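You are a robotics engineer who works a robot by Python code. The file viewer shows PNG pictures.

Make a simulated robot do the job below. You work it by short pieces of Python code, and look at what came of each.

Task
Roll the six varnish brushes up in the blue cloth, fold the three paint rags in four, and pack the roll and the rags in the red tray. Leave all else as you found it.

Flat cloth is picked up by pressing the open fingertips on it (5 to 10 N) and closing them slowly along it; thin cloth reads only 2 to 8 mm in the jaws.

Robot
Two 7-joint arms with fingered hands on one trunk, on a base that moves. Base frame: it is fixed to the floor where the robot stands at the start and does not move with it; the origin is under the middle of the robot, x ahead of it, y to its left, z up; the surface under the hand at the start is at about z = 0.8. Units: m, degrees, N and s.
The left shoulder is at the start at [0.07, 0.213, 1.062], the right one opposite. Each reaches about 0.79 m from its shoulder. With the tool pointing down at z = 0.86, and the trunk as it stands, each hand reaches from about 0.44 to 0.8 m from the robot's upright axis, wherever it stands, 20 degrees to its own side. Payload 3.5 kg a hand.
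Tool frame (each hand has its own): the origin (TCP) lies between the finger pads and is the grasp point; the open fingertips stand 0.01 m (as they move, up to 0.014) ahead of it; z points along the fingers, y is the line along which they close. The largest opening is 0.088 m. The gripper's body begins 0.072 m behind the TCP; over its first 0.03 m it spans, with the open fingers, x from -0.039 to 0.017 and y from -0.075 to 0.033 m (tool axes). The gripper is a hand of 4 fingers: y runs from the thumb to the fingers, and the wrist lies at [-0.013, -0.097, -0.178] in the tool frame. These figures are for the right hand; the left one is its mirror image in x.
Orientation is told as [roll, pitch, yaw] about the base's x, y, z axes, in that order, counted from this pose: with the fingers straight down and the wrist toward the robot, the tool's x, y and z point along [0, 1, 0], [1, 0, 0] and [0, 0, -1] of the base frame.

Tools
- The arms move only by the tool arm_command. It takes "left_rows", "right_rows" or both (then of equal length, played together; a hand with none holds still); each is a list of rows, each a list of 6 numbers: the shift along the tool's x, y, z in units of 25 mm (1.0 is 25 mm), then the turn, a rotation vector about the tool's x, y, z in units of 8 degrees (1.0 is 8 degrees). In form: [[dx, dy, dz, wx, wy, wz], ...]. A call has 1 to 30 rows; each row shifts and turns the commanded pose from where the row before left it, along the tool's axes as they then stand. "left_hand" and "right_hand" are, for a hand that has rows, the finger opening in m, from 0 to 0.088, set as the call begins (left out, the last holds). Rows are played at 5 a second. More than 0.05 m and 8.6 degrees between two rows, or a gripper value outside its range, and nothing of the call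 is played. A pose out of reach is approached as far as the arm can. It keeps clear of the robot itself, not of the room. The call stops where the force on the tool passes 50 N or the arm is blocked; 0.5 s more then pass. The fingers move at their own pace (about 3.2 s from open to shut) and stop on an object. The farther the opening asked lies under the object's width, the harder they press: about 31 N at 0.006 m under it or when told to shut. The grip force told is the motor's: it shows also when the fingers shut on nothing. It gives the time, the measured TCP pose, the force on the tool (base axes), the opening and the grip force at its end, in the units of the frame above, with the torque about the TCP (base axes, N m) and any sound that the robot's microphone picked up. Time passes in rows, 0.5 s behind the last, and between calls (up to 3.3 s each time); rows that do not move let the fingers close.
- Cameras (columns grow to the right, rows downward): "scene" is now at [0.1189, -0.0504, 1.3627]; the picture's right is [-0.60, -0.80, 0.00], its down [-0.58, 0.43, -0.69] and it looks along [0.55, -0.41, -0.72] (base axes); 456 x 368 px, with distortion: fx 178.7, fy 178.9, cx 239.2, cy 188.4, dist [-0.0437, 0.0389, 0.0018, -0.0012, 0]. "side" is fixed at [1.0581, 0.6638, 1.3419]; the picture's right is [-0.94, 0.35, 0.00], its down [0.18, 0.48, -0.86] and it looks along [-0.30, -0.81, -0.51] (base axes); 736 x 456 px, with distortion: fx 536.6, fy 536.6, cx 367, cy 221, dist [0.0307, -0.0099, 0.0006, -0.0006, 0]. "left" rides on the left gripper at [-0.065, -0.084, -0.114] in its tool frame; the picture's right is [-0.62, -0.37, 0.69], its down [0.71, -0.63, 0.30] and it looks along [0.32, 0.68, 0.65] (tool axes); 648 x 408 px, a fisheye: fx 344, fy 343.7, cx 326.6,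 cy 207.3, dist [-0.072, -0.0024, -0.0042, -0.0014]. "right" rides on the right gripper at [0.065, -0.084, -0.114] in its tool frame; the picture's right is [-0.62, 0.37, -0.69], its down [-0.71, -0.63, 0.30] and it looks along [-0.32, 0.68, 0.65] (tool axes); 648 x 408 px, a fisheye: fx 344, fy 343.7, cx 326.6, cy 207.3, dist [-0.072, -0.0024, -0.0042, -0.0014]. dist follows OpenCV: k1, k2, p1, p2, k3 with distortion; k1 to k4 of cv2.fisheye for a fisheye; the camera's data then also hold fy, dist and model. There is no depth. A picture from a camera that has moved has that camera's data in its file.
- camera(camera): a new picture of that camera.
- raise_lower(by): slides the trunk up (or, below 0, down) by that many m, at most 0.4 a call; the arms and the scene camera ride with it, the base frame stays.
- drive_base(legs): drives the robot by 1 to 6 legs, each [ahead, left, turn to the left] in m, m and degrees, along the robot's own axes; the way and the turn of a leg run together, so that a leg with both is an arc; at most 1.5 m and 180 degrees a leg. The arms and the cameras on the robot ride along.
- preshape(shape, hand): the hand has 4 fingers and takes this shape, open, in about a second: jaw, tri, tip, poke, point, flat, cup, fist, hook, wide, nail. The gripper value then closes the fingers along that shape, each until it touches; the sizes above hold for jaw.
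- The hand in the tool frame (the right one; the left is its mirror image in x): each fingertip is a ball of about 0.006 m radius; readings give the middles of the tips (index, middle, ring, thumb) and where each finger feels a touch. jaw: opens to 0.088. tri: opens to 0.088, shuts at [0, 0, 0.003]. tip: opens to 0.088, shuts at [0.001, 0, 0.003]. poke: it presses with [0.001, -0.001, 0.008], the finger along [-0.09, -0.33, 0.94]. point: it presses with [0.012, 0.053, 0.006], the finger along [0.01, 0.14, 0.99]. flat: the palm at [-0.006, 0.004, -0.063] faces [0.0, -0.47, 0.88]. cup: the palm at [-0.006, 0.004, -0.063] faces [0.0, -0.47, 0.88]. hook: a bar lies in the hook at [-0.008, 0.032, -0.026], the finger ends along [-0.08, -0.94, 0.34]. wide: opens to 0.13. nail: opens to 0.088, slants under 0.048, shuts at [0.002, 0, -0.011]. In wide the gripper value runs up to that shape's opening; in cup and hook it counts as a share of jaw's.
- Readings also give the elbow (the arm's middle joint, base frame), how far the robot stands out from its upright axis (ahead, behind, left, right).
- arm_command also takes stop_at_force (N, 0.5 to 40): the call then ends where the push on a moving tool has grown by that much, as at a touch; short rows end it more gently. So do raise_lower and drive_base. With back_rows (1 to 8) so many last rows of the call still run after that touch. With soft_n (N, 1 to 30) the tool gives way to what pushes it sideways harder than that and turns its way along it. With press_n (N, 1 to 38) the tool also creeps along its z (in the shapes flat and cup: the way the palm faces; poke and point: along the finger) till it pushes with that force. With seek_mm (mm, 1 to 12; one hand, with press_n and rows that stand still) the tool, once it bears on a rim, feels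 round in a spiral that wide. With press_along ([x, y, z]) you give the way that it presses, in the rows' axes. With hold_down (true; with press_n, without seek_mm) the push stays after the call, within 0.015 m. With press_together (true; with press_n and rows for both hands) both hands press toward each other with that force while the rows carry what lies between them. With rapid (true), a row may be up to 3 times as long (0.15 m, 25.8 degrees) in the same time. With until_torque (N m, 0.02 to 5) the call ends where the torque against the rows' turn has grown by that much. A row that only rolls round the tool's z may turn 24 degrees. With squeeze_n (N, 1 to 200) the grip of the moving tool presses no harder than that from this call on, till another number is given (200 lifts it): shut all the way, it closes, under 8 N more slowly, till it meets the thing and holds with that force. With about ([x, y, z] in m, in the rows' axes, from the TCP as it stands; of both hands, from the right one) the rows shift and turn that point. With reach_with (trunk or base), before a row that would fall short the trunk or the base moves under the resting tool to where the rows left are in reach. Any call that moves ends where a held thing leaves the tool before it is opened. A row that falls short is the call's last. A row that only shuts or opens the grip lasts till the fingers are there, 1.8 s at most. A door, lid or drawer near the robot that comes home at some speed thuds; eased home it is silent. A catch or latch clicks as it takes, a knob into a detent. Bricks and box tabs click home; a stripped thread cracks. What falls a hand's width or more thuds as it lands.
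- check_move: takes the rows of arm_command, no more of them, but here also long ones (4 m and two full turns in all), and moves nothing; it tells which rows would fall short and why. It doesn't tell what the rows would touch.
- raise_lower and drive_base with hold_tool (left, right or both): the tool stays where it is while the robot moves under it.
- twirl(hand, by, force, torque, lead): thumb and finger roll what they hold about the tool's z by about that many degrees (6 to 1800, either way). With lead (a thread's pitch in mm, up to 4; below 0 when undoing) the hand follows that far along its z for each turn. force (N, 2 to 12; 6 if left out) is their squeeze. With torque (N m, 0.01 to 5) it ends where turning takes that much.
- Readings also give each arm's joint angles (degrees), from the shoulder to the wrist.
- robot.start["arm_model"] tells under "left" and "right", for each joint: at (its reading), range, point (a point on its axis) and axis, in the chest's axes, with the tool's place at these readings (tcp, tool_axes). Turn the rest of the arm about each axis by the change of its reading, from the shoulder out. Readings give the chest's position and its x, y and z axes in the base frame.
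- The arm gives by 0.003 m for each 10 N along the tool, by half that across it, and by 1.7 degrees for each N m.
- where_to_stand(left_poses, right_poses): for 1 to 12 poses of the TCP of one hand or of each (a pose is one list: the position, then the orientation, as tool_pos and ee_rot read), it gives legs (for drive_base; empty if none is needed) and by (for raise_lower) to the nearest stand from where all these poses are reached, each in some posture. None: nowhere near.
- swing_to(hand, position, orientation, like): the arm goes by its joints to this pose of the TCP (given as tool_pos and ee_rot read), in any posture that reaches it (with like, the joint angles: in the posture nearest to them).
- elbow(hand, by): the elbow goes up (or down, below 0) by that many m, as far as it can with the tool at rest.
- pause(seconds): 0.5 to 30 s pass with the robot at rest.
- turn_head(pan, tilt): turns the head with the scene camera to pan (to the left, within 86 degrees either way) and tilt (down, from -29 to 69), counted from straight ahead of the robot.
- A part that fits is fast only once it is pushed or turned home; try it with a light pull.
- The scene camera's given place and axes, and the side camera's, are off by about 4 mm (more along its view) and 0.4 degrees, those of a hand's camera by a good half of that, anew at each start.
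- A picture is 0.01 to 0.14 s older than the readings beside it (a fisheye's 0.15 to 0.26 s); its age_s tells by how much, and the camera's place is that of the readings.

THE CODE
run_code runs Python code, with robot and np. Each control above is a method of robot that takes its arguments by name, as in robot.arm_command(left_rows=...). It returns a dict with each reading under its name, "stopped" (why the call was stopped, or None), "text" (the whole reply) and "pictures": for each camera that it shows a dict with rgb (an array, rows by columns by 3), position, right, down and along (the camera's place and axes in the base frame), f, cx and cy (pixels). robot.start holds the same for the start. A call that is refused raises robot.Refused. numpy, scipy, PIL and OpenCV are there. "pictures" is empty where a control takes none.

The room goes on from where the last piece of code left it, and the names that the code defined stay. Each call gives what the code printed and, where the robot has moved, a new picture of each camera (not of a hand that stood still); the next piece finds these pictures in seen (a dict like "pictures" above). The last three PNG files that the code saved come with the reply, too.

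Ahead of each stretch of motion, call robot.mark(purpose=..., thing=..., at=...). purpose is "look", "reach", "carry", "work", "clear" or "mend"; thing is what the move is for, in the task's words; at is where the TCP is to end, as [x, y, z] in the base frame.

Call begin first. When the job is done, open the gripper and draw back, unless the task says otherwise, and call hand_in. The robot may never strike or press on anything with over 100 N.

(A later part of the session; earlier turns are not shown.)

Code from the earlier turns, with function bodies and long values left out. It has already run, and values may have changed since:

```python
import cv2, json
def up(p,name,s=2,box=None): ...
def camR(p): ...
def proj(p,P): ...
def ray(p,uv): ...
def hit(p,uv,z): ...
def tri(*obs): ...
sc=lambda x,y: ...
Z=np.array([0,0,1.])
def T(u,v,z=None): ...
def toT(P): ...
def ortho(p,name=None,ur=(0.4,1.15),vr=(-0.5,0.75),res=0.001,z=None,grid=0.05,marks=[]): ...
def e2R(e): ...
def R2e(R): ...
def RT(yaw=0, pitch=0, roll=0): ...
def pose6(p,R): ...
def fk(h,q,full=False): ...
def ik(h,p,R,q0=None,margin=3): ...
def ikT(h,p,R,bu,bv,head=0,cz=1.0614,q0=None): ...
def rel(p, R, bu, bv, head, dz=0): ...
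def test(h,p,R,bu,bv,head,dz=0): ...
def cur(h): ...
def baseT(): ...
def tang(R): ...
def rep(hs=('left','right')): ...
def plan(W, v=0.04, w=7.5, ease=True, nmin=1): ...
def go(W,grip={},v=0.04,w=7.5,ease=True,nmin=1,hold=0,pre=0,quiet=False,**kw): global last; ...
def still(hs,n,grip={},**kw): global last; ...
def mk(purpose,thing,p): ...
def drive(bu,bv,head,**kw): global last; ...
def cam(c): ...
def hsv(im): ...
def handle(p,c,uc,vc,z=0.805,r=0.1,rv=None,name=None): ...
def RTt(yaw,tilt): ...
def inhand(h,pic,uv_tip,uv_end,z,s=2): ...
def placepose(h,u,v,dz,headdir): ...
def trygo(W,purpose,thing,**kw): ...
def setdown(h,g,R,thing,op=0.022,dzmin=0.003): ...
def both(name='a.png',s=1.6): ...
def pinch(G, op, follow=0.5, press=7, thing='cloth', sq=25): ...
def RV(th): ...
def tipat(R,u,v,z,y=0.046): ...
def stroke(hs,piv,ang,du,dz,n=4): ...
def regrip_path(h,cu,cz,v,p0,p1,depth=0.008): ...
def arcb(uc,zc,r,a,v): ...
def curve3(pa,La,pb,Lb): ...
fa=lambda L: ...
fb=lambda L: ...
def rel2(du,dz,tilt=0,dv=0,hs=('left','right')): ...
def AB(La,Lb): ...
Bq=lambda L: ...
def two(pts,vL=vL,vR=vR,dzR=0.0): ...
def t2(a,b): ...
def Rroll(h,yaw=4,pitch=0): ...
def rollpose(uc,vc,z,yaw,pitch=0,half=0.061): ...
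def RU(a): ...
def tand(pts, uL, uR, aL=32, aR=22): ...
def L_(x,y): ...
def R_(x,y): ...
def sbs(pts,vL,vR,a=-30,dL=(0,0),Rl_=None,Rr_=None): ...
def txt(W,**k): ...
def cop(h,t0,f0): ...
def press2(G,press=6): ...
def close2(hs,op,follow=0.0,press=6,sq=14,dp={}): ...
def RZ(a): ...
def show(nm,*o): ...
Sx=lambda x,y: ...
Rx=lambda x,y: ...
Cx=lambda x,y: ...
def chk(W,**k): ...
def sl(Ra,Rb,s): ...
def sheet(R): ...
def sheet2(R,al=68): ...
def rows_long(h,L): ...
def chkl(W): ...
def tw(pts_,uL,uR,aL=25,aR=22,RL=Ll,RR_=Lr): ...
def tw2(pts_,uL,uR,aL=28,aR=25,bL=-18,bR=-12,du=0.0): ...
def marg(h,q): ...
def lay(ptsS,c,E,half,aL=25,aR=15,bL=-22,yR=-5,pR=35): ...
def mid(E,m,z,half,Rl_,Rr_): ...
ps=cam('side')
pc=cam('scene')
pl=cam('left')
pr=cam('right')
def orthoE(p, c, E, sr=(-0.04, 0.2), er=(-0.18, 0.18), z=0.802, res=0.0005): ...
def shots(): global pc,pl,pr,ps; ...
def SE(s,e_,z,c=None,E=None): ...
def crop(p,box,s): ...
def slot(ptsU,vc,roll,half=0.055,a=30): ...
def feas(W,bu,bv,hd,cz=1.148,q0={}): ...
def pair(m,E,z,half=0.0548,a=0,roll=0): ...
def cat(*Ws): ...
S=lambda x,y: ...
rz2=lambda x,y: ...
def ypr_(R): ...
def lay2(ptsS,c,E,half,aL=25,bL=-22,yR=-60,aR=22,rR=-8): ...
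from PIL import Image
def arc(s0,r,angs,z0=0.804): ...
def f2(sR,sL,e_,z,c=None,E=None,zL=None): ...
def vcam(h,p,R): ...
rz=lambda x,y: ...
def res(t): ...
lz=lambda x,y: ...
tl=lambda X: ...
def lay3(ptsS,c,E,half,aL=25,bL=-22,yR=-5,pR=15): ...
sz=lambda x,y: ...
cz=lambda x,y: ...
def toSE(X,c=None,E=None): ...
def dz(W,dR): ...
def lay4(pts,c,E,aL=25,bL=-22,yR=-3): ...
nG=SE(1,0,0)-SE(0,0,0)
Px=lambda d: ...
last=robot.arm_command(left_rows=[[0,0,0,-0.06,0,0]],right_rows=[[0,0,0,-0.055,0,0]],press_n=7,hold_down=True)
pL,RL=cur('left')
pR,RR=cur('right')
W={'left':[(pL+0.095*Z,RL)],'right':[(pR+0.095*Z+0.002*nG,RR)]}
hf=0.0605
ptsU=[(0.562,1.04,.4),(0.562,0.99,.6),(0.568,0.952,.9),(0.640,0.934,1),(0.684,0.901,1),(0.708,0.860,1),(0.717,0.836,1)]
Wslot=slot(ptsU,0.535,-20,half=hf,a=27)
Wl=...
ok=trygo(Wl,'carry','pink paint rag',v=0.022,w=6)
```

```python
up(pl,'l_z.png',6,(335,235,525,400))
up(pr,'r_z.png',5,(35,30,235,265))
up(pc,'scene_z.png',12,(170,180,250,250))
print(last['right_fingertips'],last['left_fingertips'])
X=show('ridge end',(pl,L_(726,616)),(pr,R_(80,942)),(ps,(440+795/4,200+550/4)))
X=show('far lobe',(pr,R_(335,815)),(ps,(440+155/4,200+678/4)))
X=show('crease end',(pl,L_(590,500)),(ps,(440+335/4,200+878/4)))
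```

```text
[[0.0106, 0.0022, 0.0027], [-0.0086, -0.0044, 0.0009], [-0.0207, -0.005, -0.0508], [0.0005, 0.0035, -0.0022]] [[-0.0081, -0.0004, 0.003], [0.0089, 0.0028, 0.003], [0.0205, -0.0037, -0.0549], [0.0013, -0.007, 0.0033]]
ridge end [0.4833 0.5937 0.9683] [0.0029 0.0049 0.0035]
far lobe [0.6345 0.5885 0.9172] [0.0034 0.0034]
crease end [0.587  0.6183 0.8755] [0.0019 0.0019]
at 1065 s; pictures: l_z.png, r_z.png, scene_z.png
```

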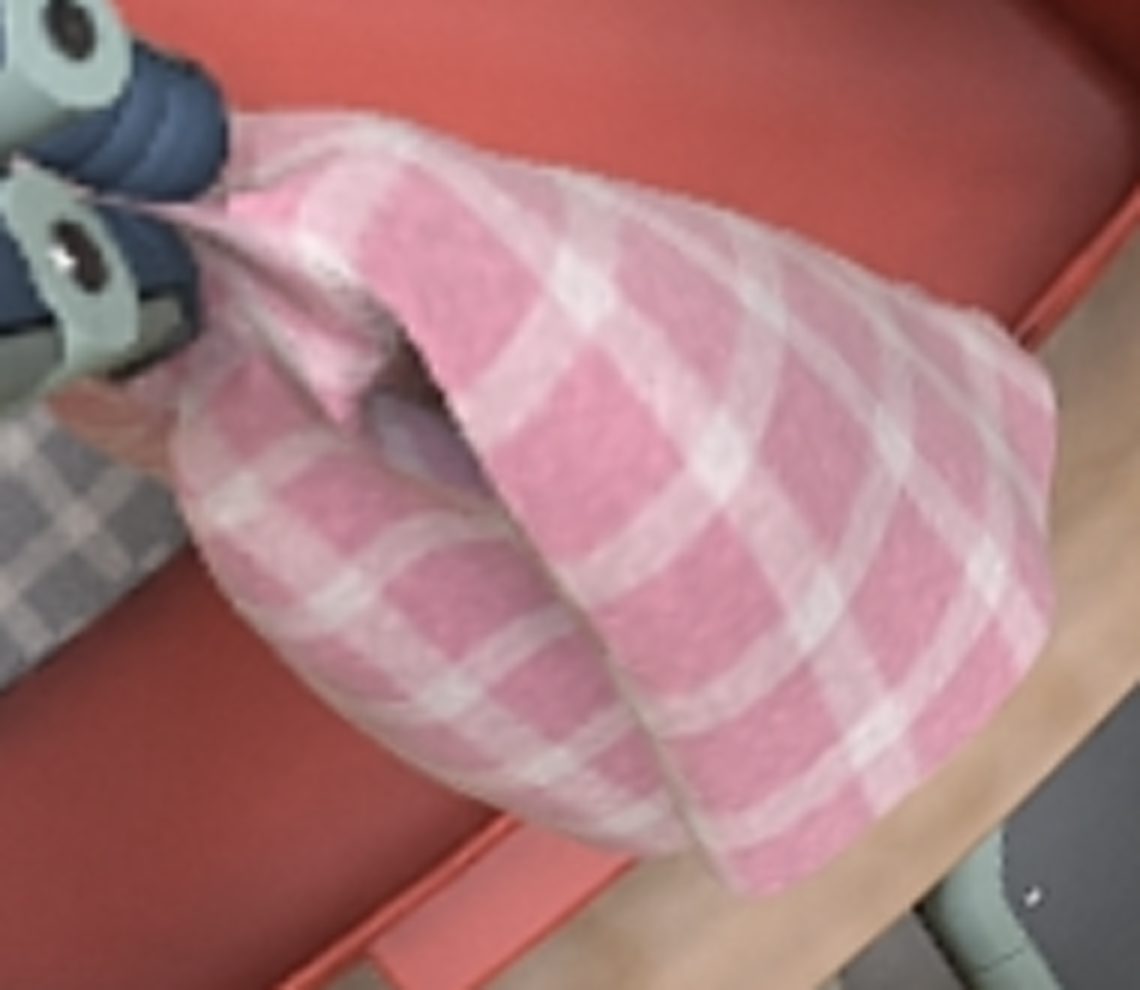

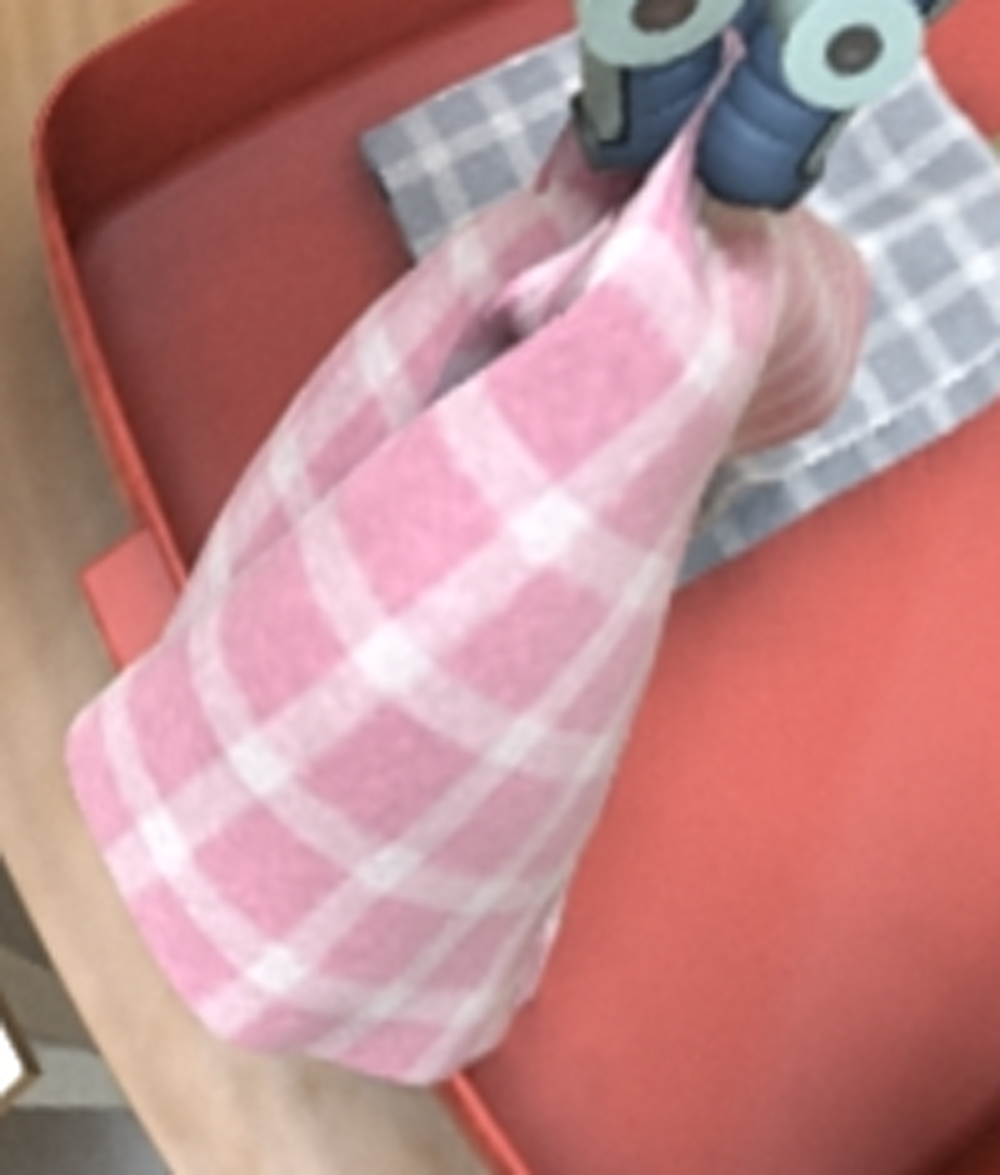

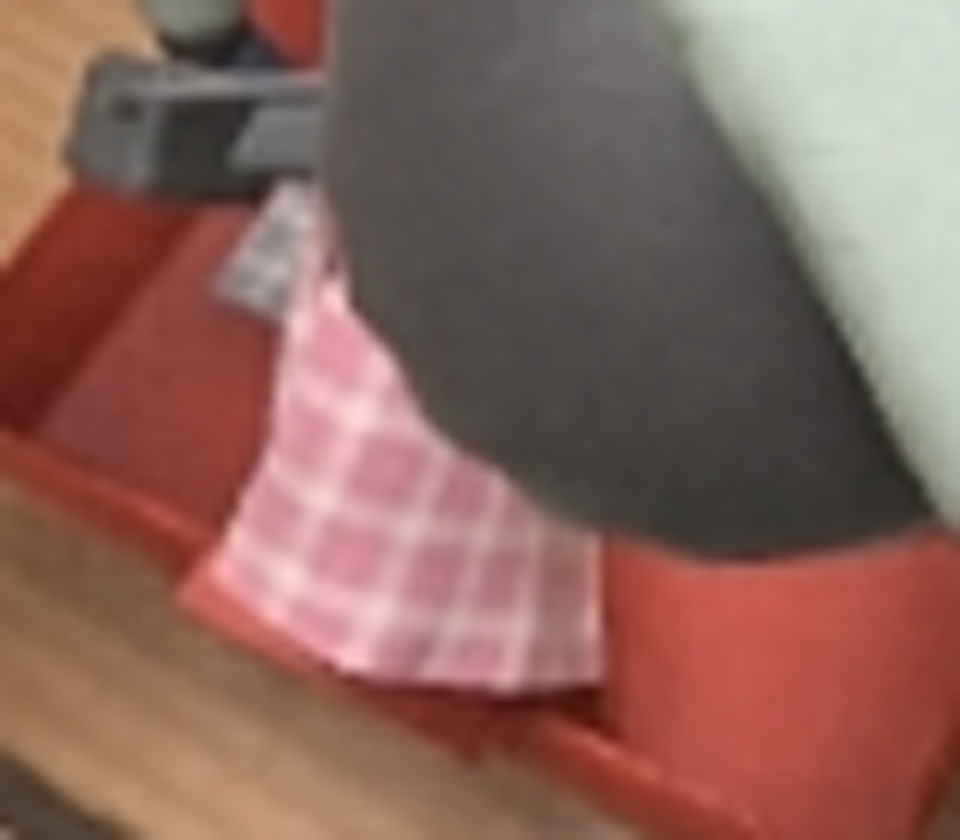

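```python
mk('mend','pink paint rag',T(0.65,0.35,1.05))
drive(0.27,0.21,0)
rep()
W={'left':[(T(0.68,0.32,1.10),RT(5,-4,-10)),(T(0.72,0.29,1.14),RT(45,0,-5))],
   'right':[(T(0.66,0.14,1.0),RT(20,5,10)),(T(0.70,0.10,0.93),RT(60,45,20))]}
print(chkl(W))
for R_t in (RT(60,45,20),RT(80,55,0),RT(10,0,70),RT(0,0,80),RT(-10,0,90)):
    c=vcam('right',T(0.70,0.10,0.93),R_t)
    print(ypr_(R_t),toT(c['position']).round(3),[np.ravel(proj(c,q)).round().astype(int).tolist() for q in (T(0.72,0.29,1.14),T(0.72,0.20,1.04),T(0.72,0.29,0.94),T(0.72,0.35,1.0))],chkl({'right':[(T(0.70,0.10,0.93),R_t)]})[0])
```

```text
base [ 0.2691  0.2106 -0.3   ] None chest z 1.1474
L t 1067.7 uvz [0.655  0.3456 1.0499] ypr [-31.2  -9.1 -20.6] F [-0.6, 0.8, -1.7] gap 0.0 grip 13.9 q [148, 56, 50, 129, 43, -22, -31] {}
R t 1067.7 uvz [0.6093 0.2336 1.0489] ypr [-13.5 -12.6  -3.1] F [0.1, 2.0, -0.1] gap 0.0 grip 2.5 q [157, -5, 68, 119, 54, -31, 42] {}
(True, '')
[60. 45. 20.] [ 0.379 -0.031  0.912] [[499, 236], [495, 310], [399, 329], [410, 282]] False
[80. 55.  0.] [ 0.408 -0.05   0.817] [[491, 277], [487, 333], [390, 346], [402, 309]] False
[10.  0. 70.] [0.497 0.062 1.209] [[321, 176], [404, 293], [339, 340], [298, 285]] True
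[-0.  0. 80.] [0.493 0.049 1.205] [[272, 218], [374, 315], [323, 374], [272, 328]] True
[-10.   0.  90.] [0.48  0.04  1.192] [[238, 265], [351, 340], [315, 408], [257, 373]] False
at 1069 s; pictures: scene, right, left, side
```

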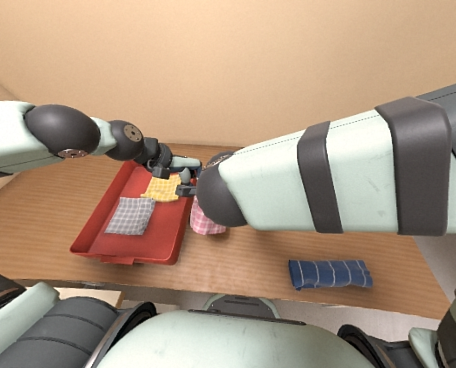

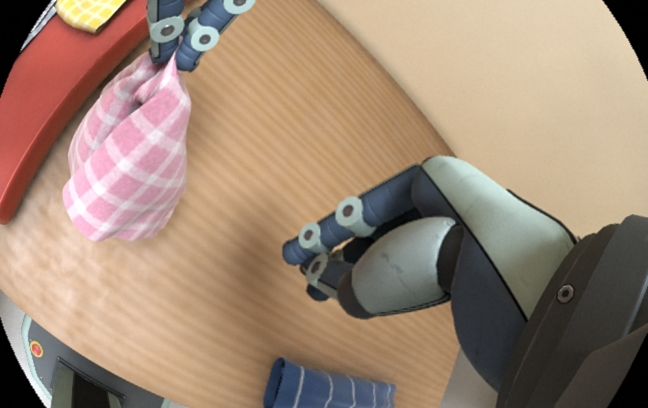

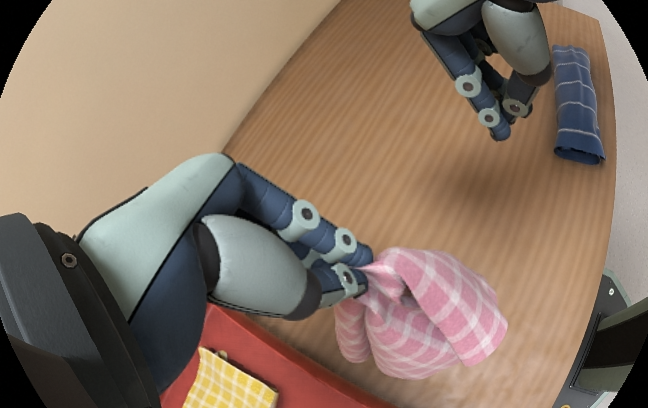

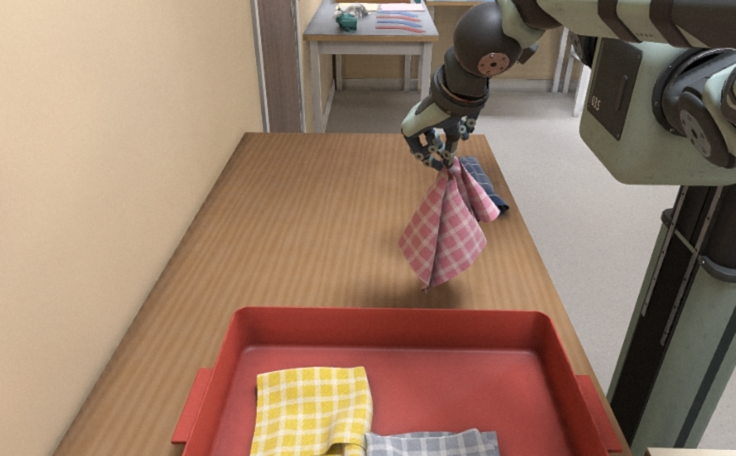

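```python
shots()
up(ps,'side.png',2)
up(pc,'scene.png',3)
both('hands.png',1.6)
rep(['left','right'])
```

```text
L t 1067.7 uvz [0.655  0.3456 1.0499] ypr [-31.2  -9.1 -20.6] F [-0.6, 0.8, -1.7] gap 0.0 grip 13.9 q [148, 56, 50, 129, 43, -22, -31] {}
R t 1067.7 uvz [0.6093 0.2336 1.0489] ypr [-13.5 -12.6  -3.1] F [0.1, 2.0, -0.1] gap 0.0 grip 2.5 q [157, -5, 68, 119, 54, -31, 42] {}
at 1071 s; pictures: side.png, scene.png, hands.png
```

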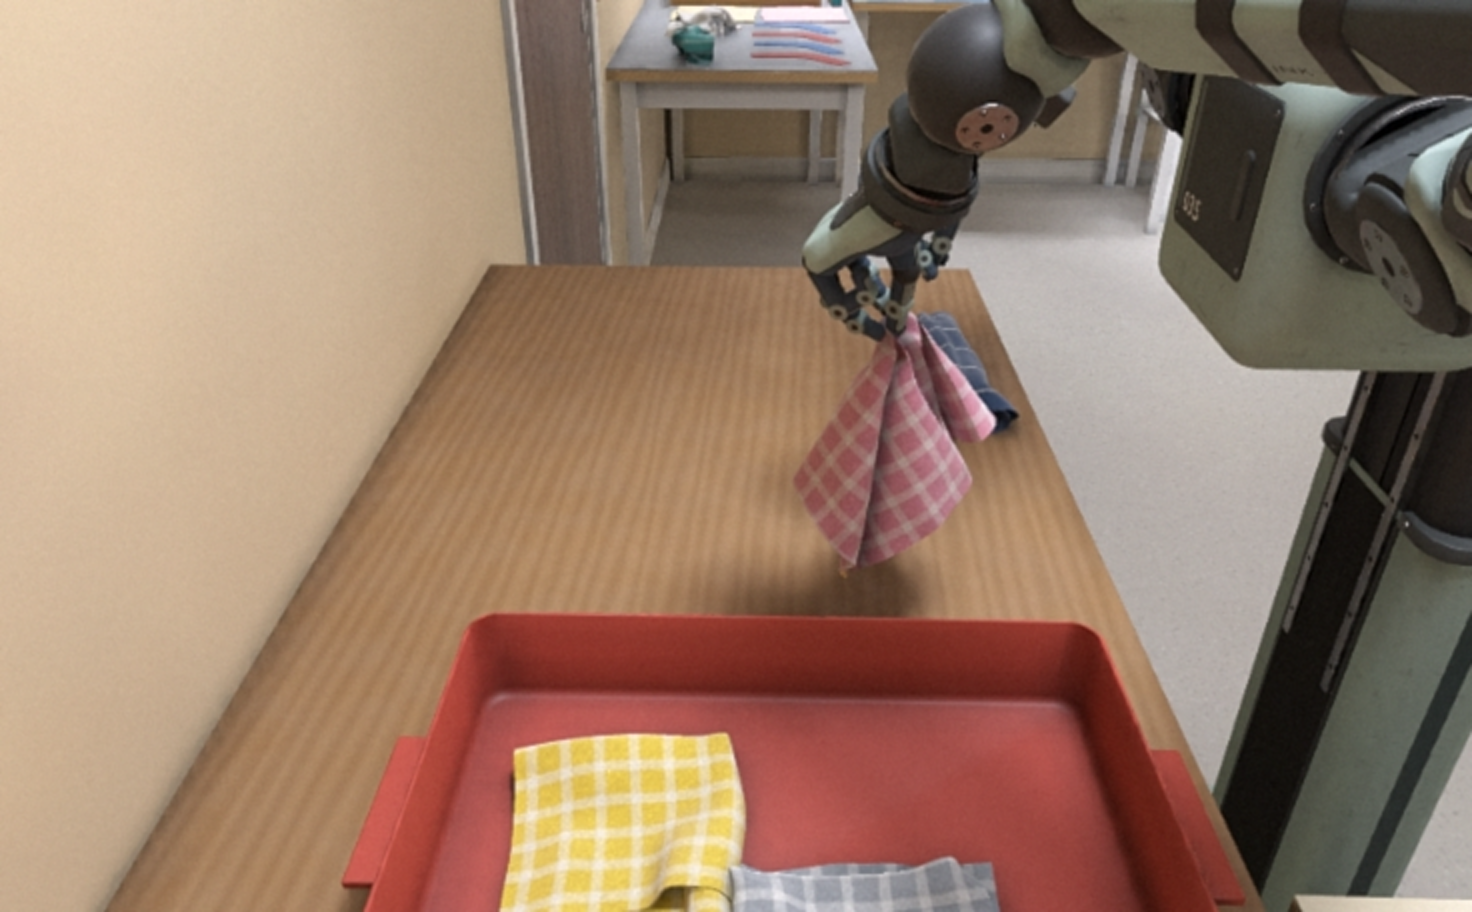

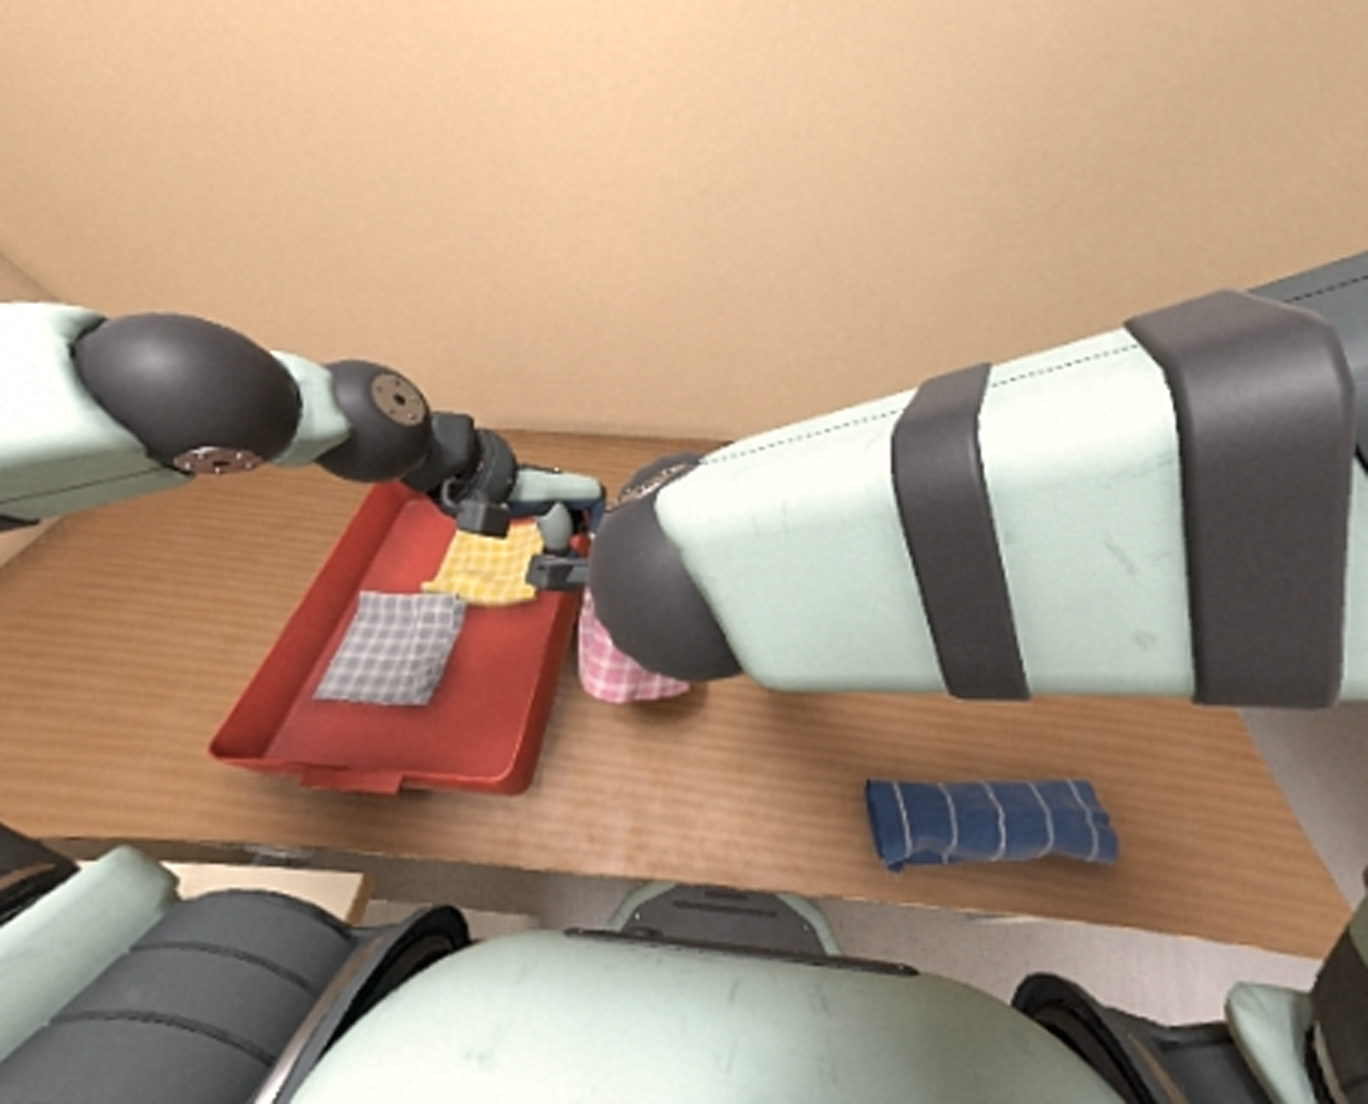

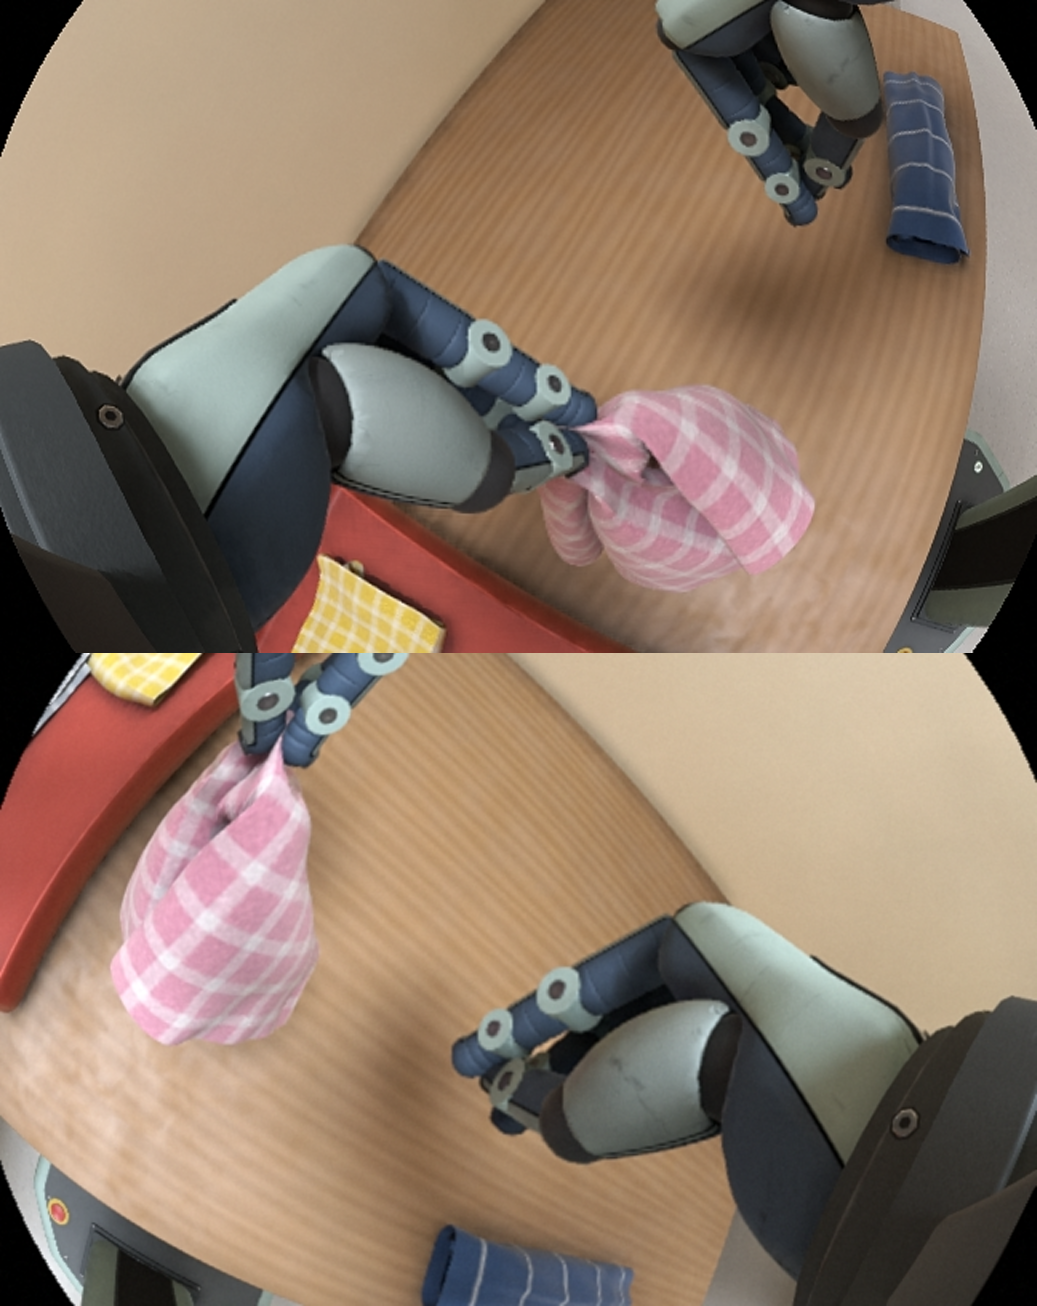

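```python
W={'left':[(T(0.68,0.32,1.10),RT(5,-4,-10)),(T(0.72,0.29,1.14),RT(45,0,-5))],'right':[(T(0.66,0.14,1.0),RT(20,5,10)),(T(0.70,0.10,0.93),RT(60,45,20))]}
if trygo(W,'mend','pink paint rag',grip={'right':0.05},v=0.03,w=7):
    shots();up(ps,'side.png',2.5,(250,50,620,330));up(pc,'scene.png',4,(100,80,330,280));both('hands.png',1.6)
```

```text
L t 1075.2 uvz [0.7202 0.2906 1.1396] ypr [44.9 -0.1 -5.1] F [-0.9, -0.4, -1.0] gap 0.0 grip 14.4 q [159, 1, 55, 106, 73, -31, 42] {}
R t 1075.2 uvz [0.7003 0.1003 0.9307] ypr [60.  45.1 20. ] F [1.5, 2.1, -0.7] gap 0.0502 grip 0.1 q [97, 61, 41, 110, -29, -31, -92] {}
at 1077 s; pictures: scene, right, left, side, side.png, scene.png, hands.png
```

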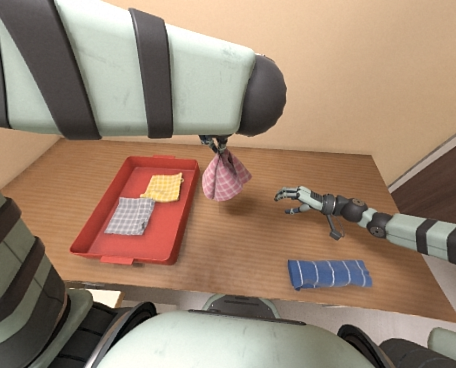

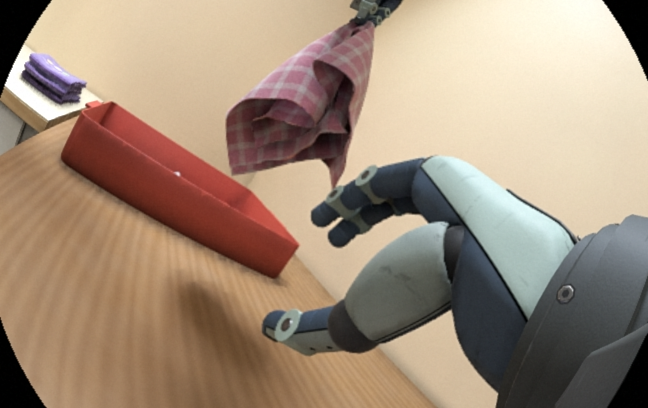

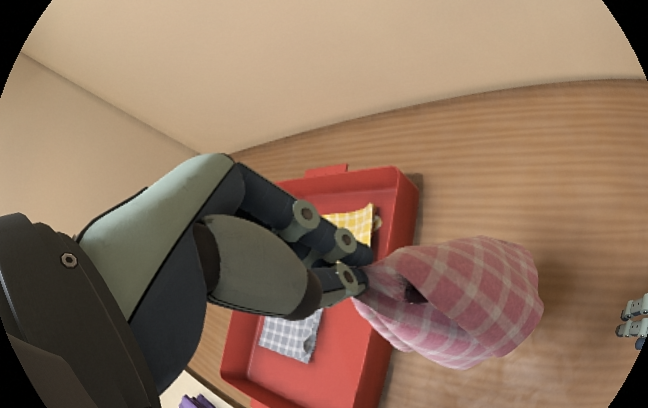

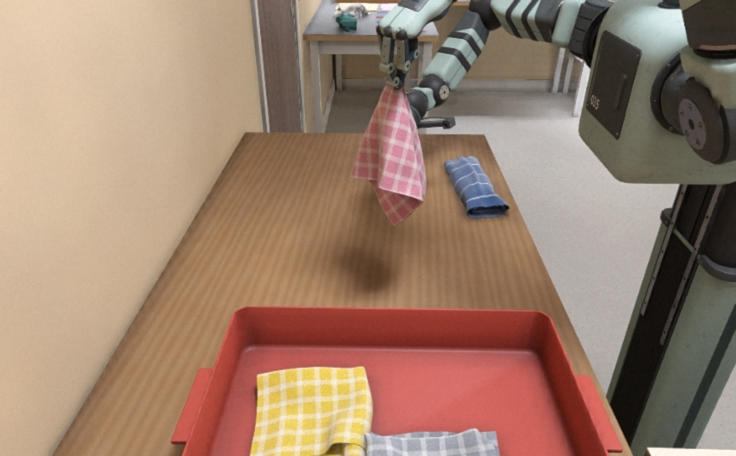

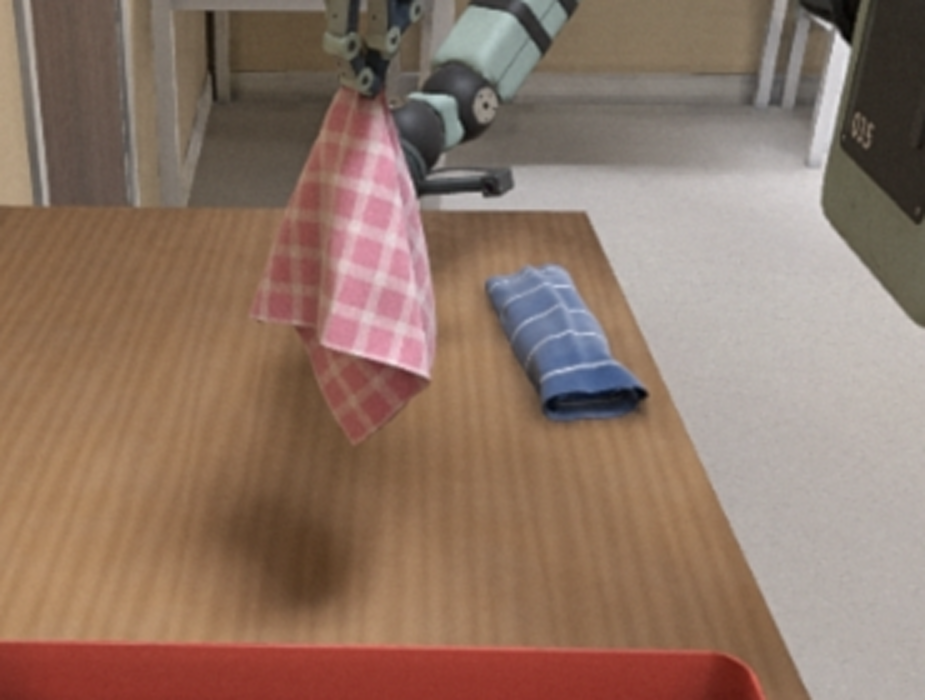

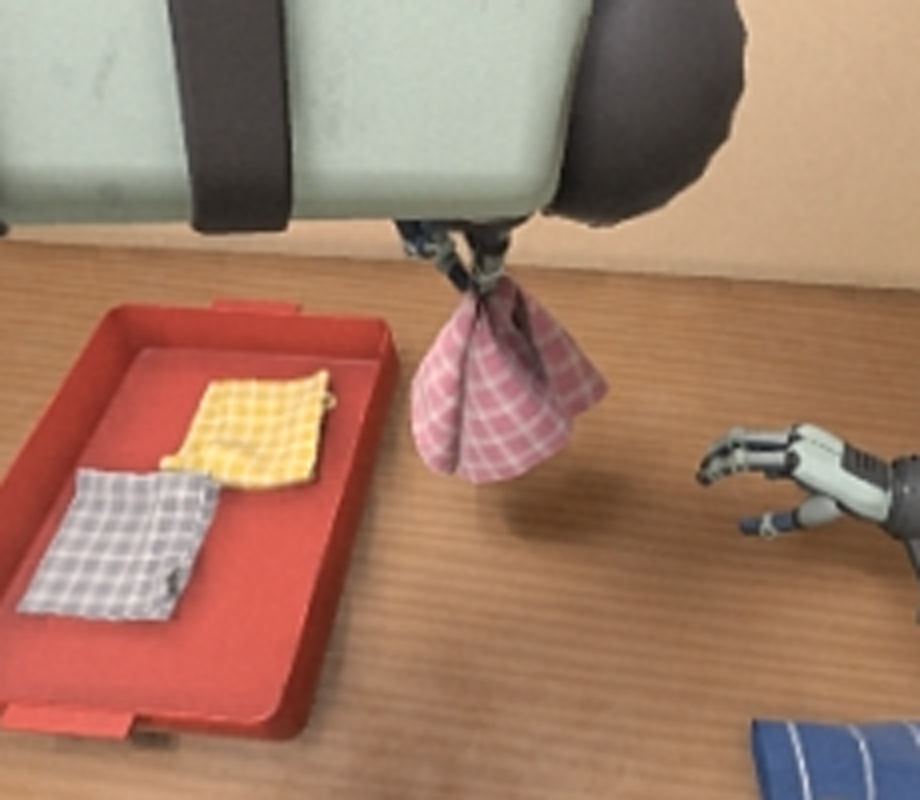

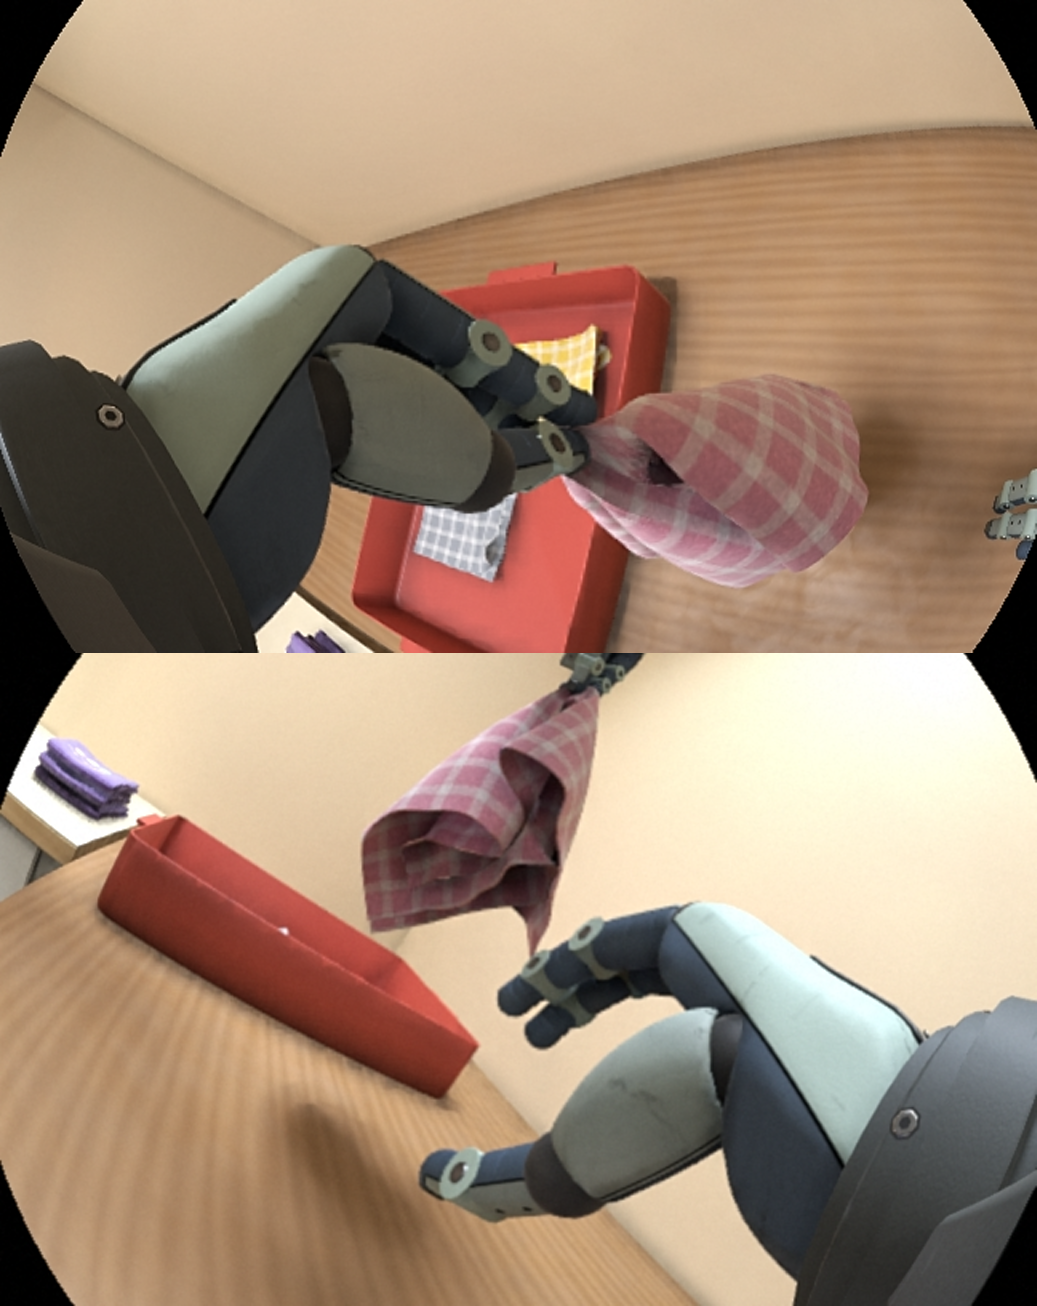

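```python
acc=np.mean([cam('right')['rgb'].astype(float) for i in range(6)],0)
g=(np.clip(acc/255*1.5,0,1)**0.8*255).astype(np.uint8)
up(g,'r.png',6,(210,10,390,200))
acc=np.mean([cam('side')['rgb'].astype(float) for i in range(4)],0).astype(np.uint8)
up(acc,'s.png',7,(335,70,445,235))
```

```text
at 1077 s; pictures: r.png, s.png
```

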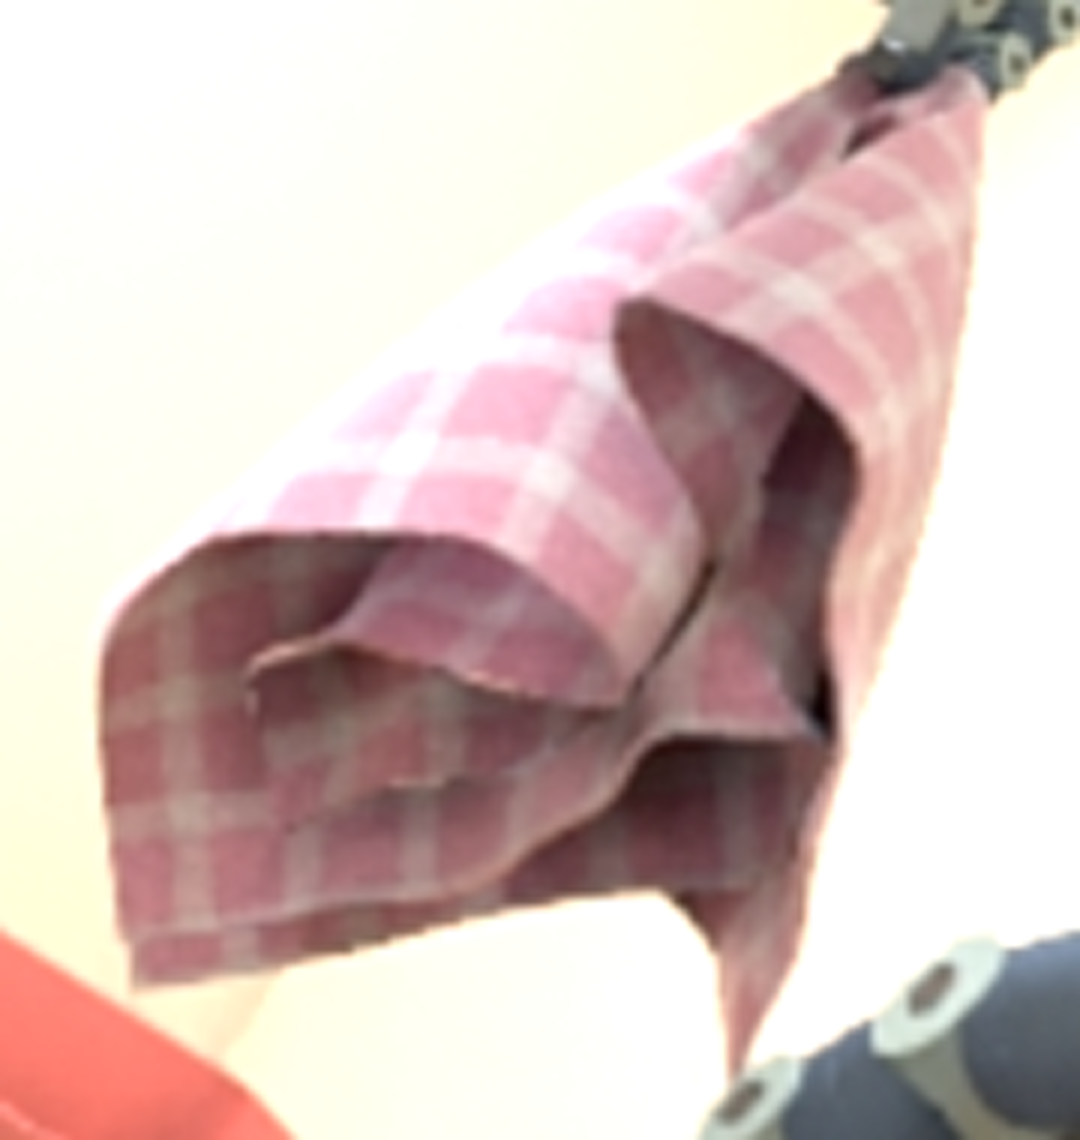

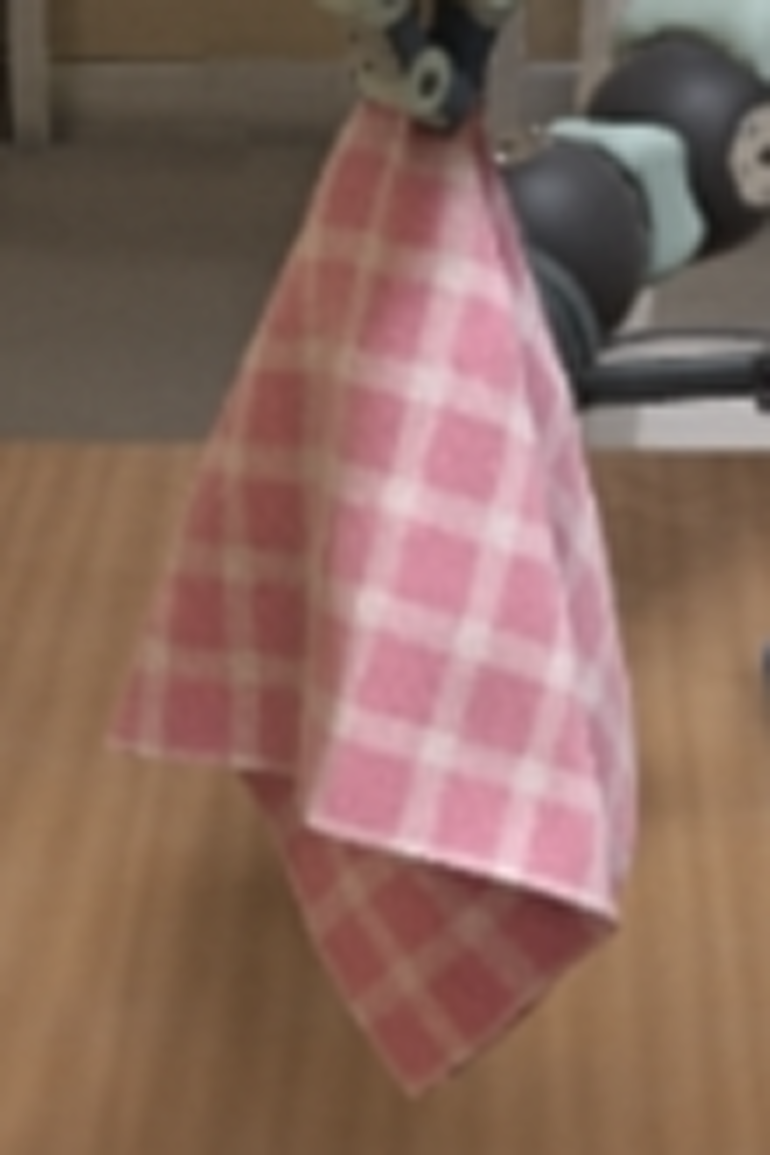

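```python
S={'low':(393.9,226.7),'a':(350.7,176),'b':(379.3,187.9),'c':(423.3,201.7)}
Rr={'L':(231.7,174),'L2':(231,166),'tip':(333,189),'lobe':(316,59),'mid':(313,128),'n':(320,158),'l1':(228,112)}
for k,s in S.items():
    for j,r in Rr.items():
        X,e=tri((ps,s),(pr,r))
        if e[0]<0.008: print(k,j,toT(X).round(4),np.round(e,4),'dist',np.linalg.norm(X-cur('left')[0]).round(3))
print(toT(pr['position']),toT(ps['position']),toT(pc['position']),toT(pl['position']))
acc=np.mean([cam('scene')['rgb'].astype(float) for i in range(4)],0).astype(np.uint8)
up(acc,'c.png',10,(190,135,270,215))
```

```text
low L [0.7168 0.3154 0.9262] [0.0004 0.0004] dist 0.215
low L2 [0.716  0.3264 0.9322] [0.0009 0.0009] dist 0.21
a tip [0.7833 0.2433 0.9731] [0.0017 0.0017] dist 0.184
a mid [0.7776 0.343  1.021 ] [0.0018 0.0018] dist 0.142
a n [0.7799 0.2895 0.9939] [0.0031 0.0031] dist 0.157
c l1 [0.6773 0.3274 0.9761] [0.0015 0.0015] dist 0.173
[ 0.6059 -0.0196  0.9631] [0.7412 1.0054 1.3419] [0.396  0.2128 1.4373] [0.6988 0.1925 1.2585]
at 1077 s; pictures: c.png
```

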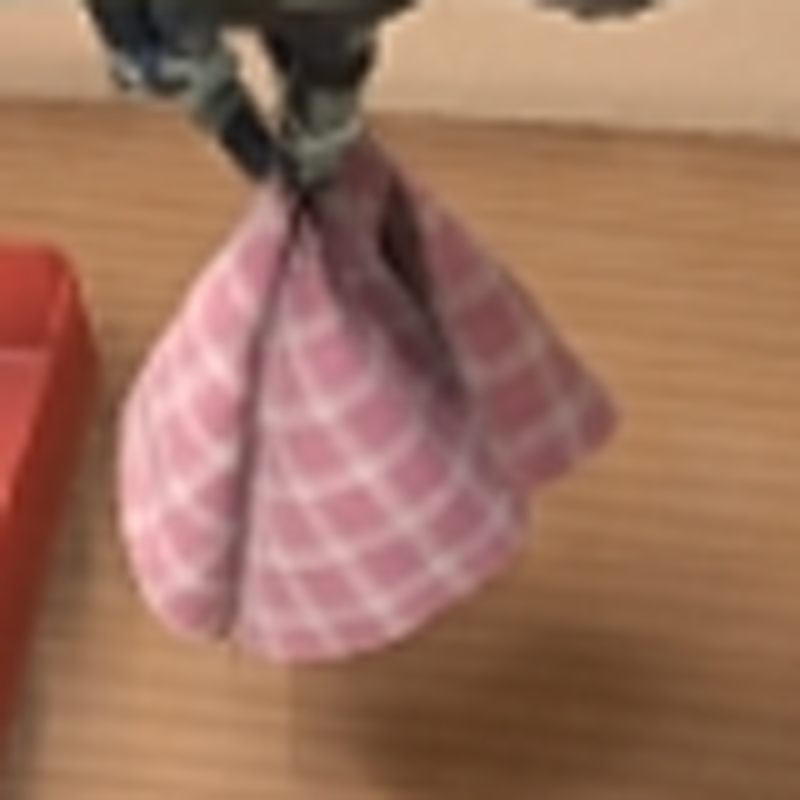

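```python
d=ray(pr,(333,189));o=np.array(pr['position'])
pts=[o+d*t for t in np.arange(0.24,0.40,0.02)]
def mark(p,pts,s,box):
    im=cv2.resize(p['rgb'][box[1]:box[3],box[0]:box[2]],None,fx=s,fy=s,interpolation=cv2.INTER_CUBIC)
    for i,X in enumerate(pts):
        q=(proj(p,X)-box[:2]+0.5)*s
        cv2.circle(im,(int(q[0]),int(q[1])),3,(0,255,0),-1);cv2.putText(im,str(i),(int(q[0])+4,int(q[1])),0,0.5,(0,0,255),1)
    return im
for i,X in enumerate(pts): print(i,toT(X).round(3),np.linalg.norm(X-cur('left')[0]).round(3))
Image.fromarray(mark(pl,pts,3.5,(340,170,600,400))).save('l.png')
Image.fromarray(mark(ps,pts,6,(315,70,445,235))).save('s.png')
Image.fromarray(mark(pc,pts,10,(190,135,280,215))).save('c.png')
show('C1b',(ps,(399.3,224.6)),(pr,(231,166)))
```

```text
0 [0.739 0.18  0.97 ] 0.204
1 [0.751 0.196 0.97 ] 0.196
2 [0.762 0.213 0.971] 0.19
3 [0.773 0.23  0.971] 0.187
4 [0.784 0.246 0.972] 0.185
5 [0.795 0.263 0.972] 0.185
6 [0.806 0.279 0.973] 0.188
7 [0.817 0.296 0.973] 0.193
8 [0.828 0.313 0.974] 0.199
C1b [0.7104 0.3175 0.9321] [0.002 0.002]
at 1077 s; pictures: l.png, s.png, c.png
```

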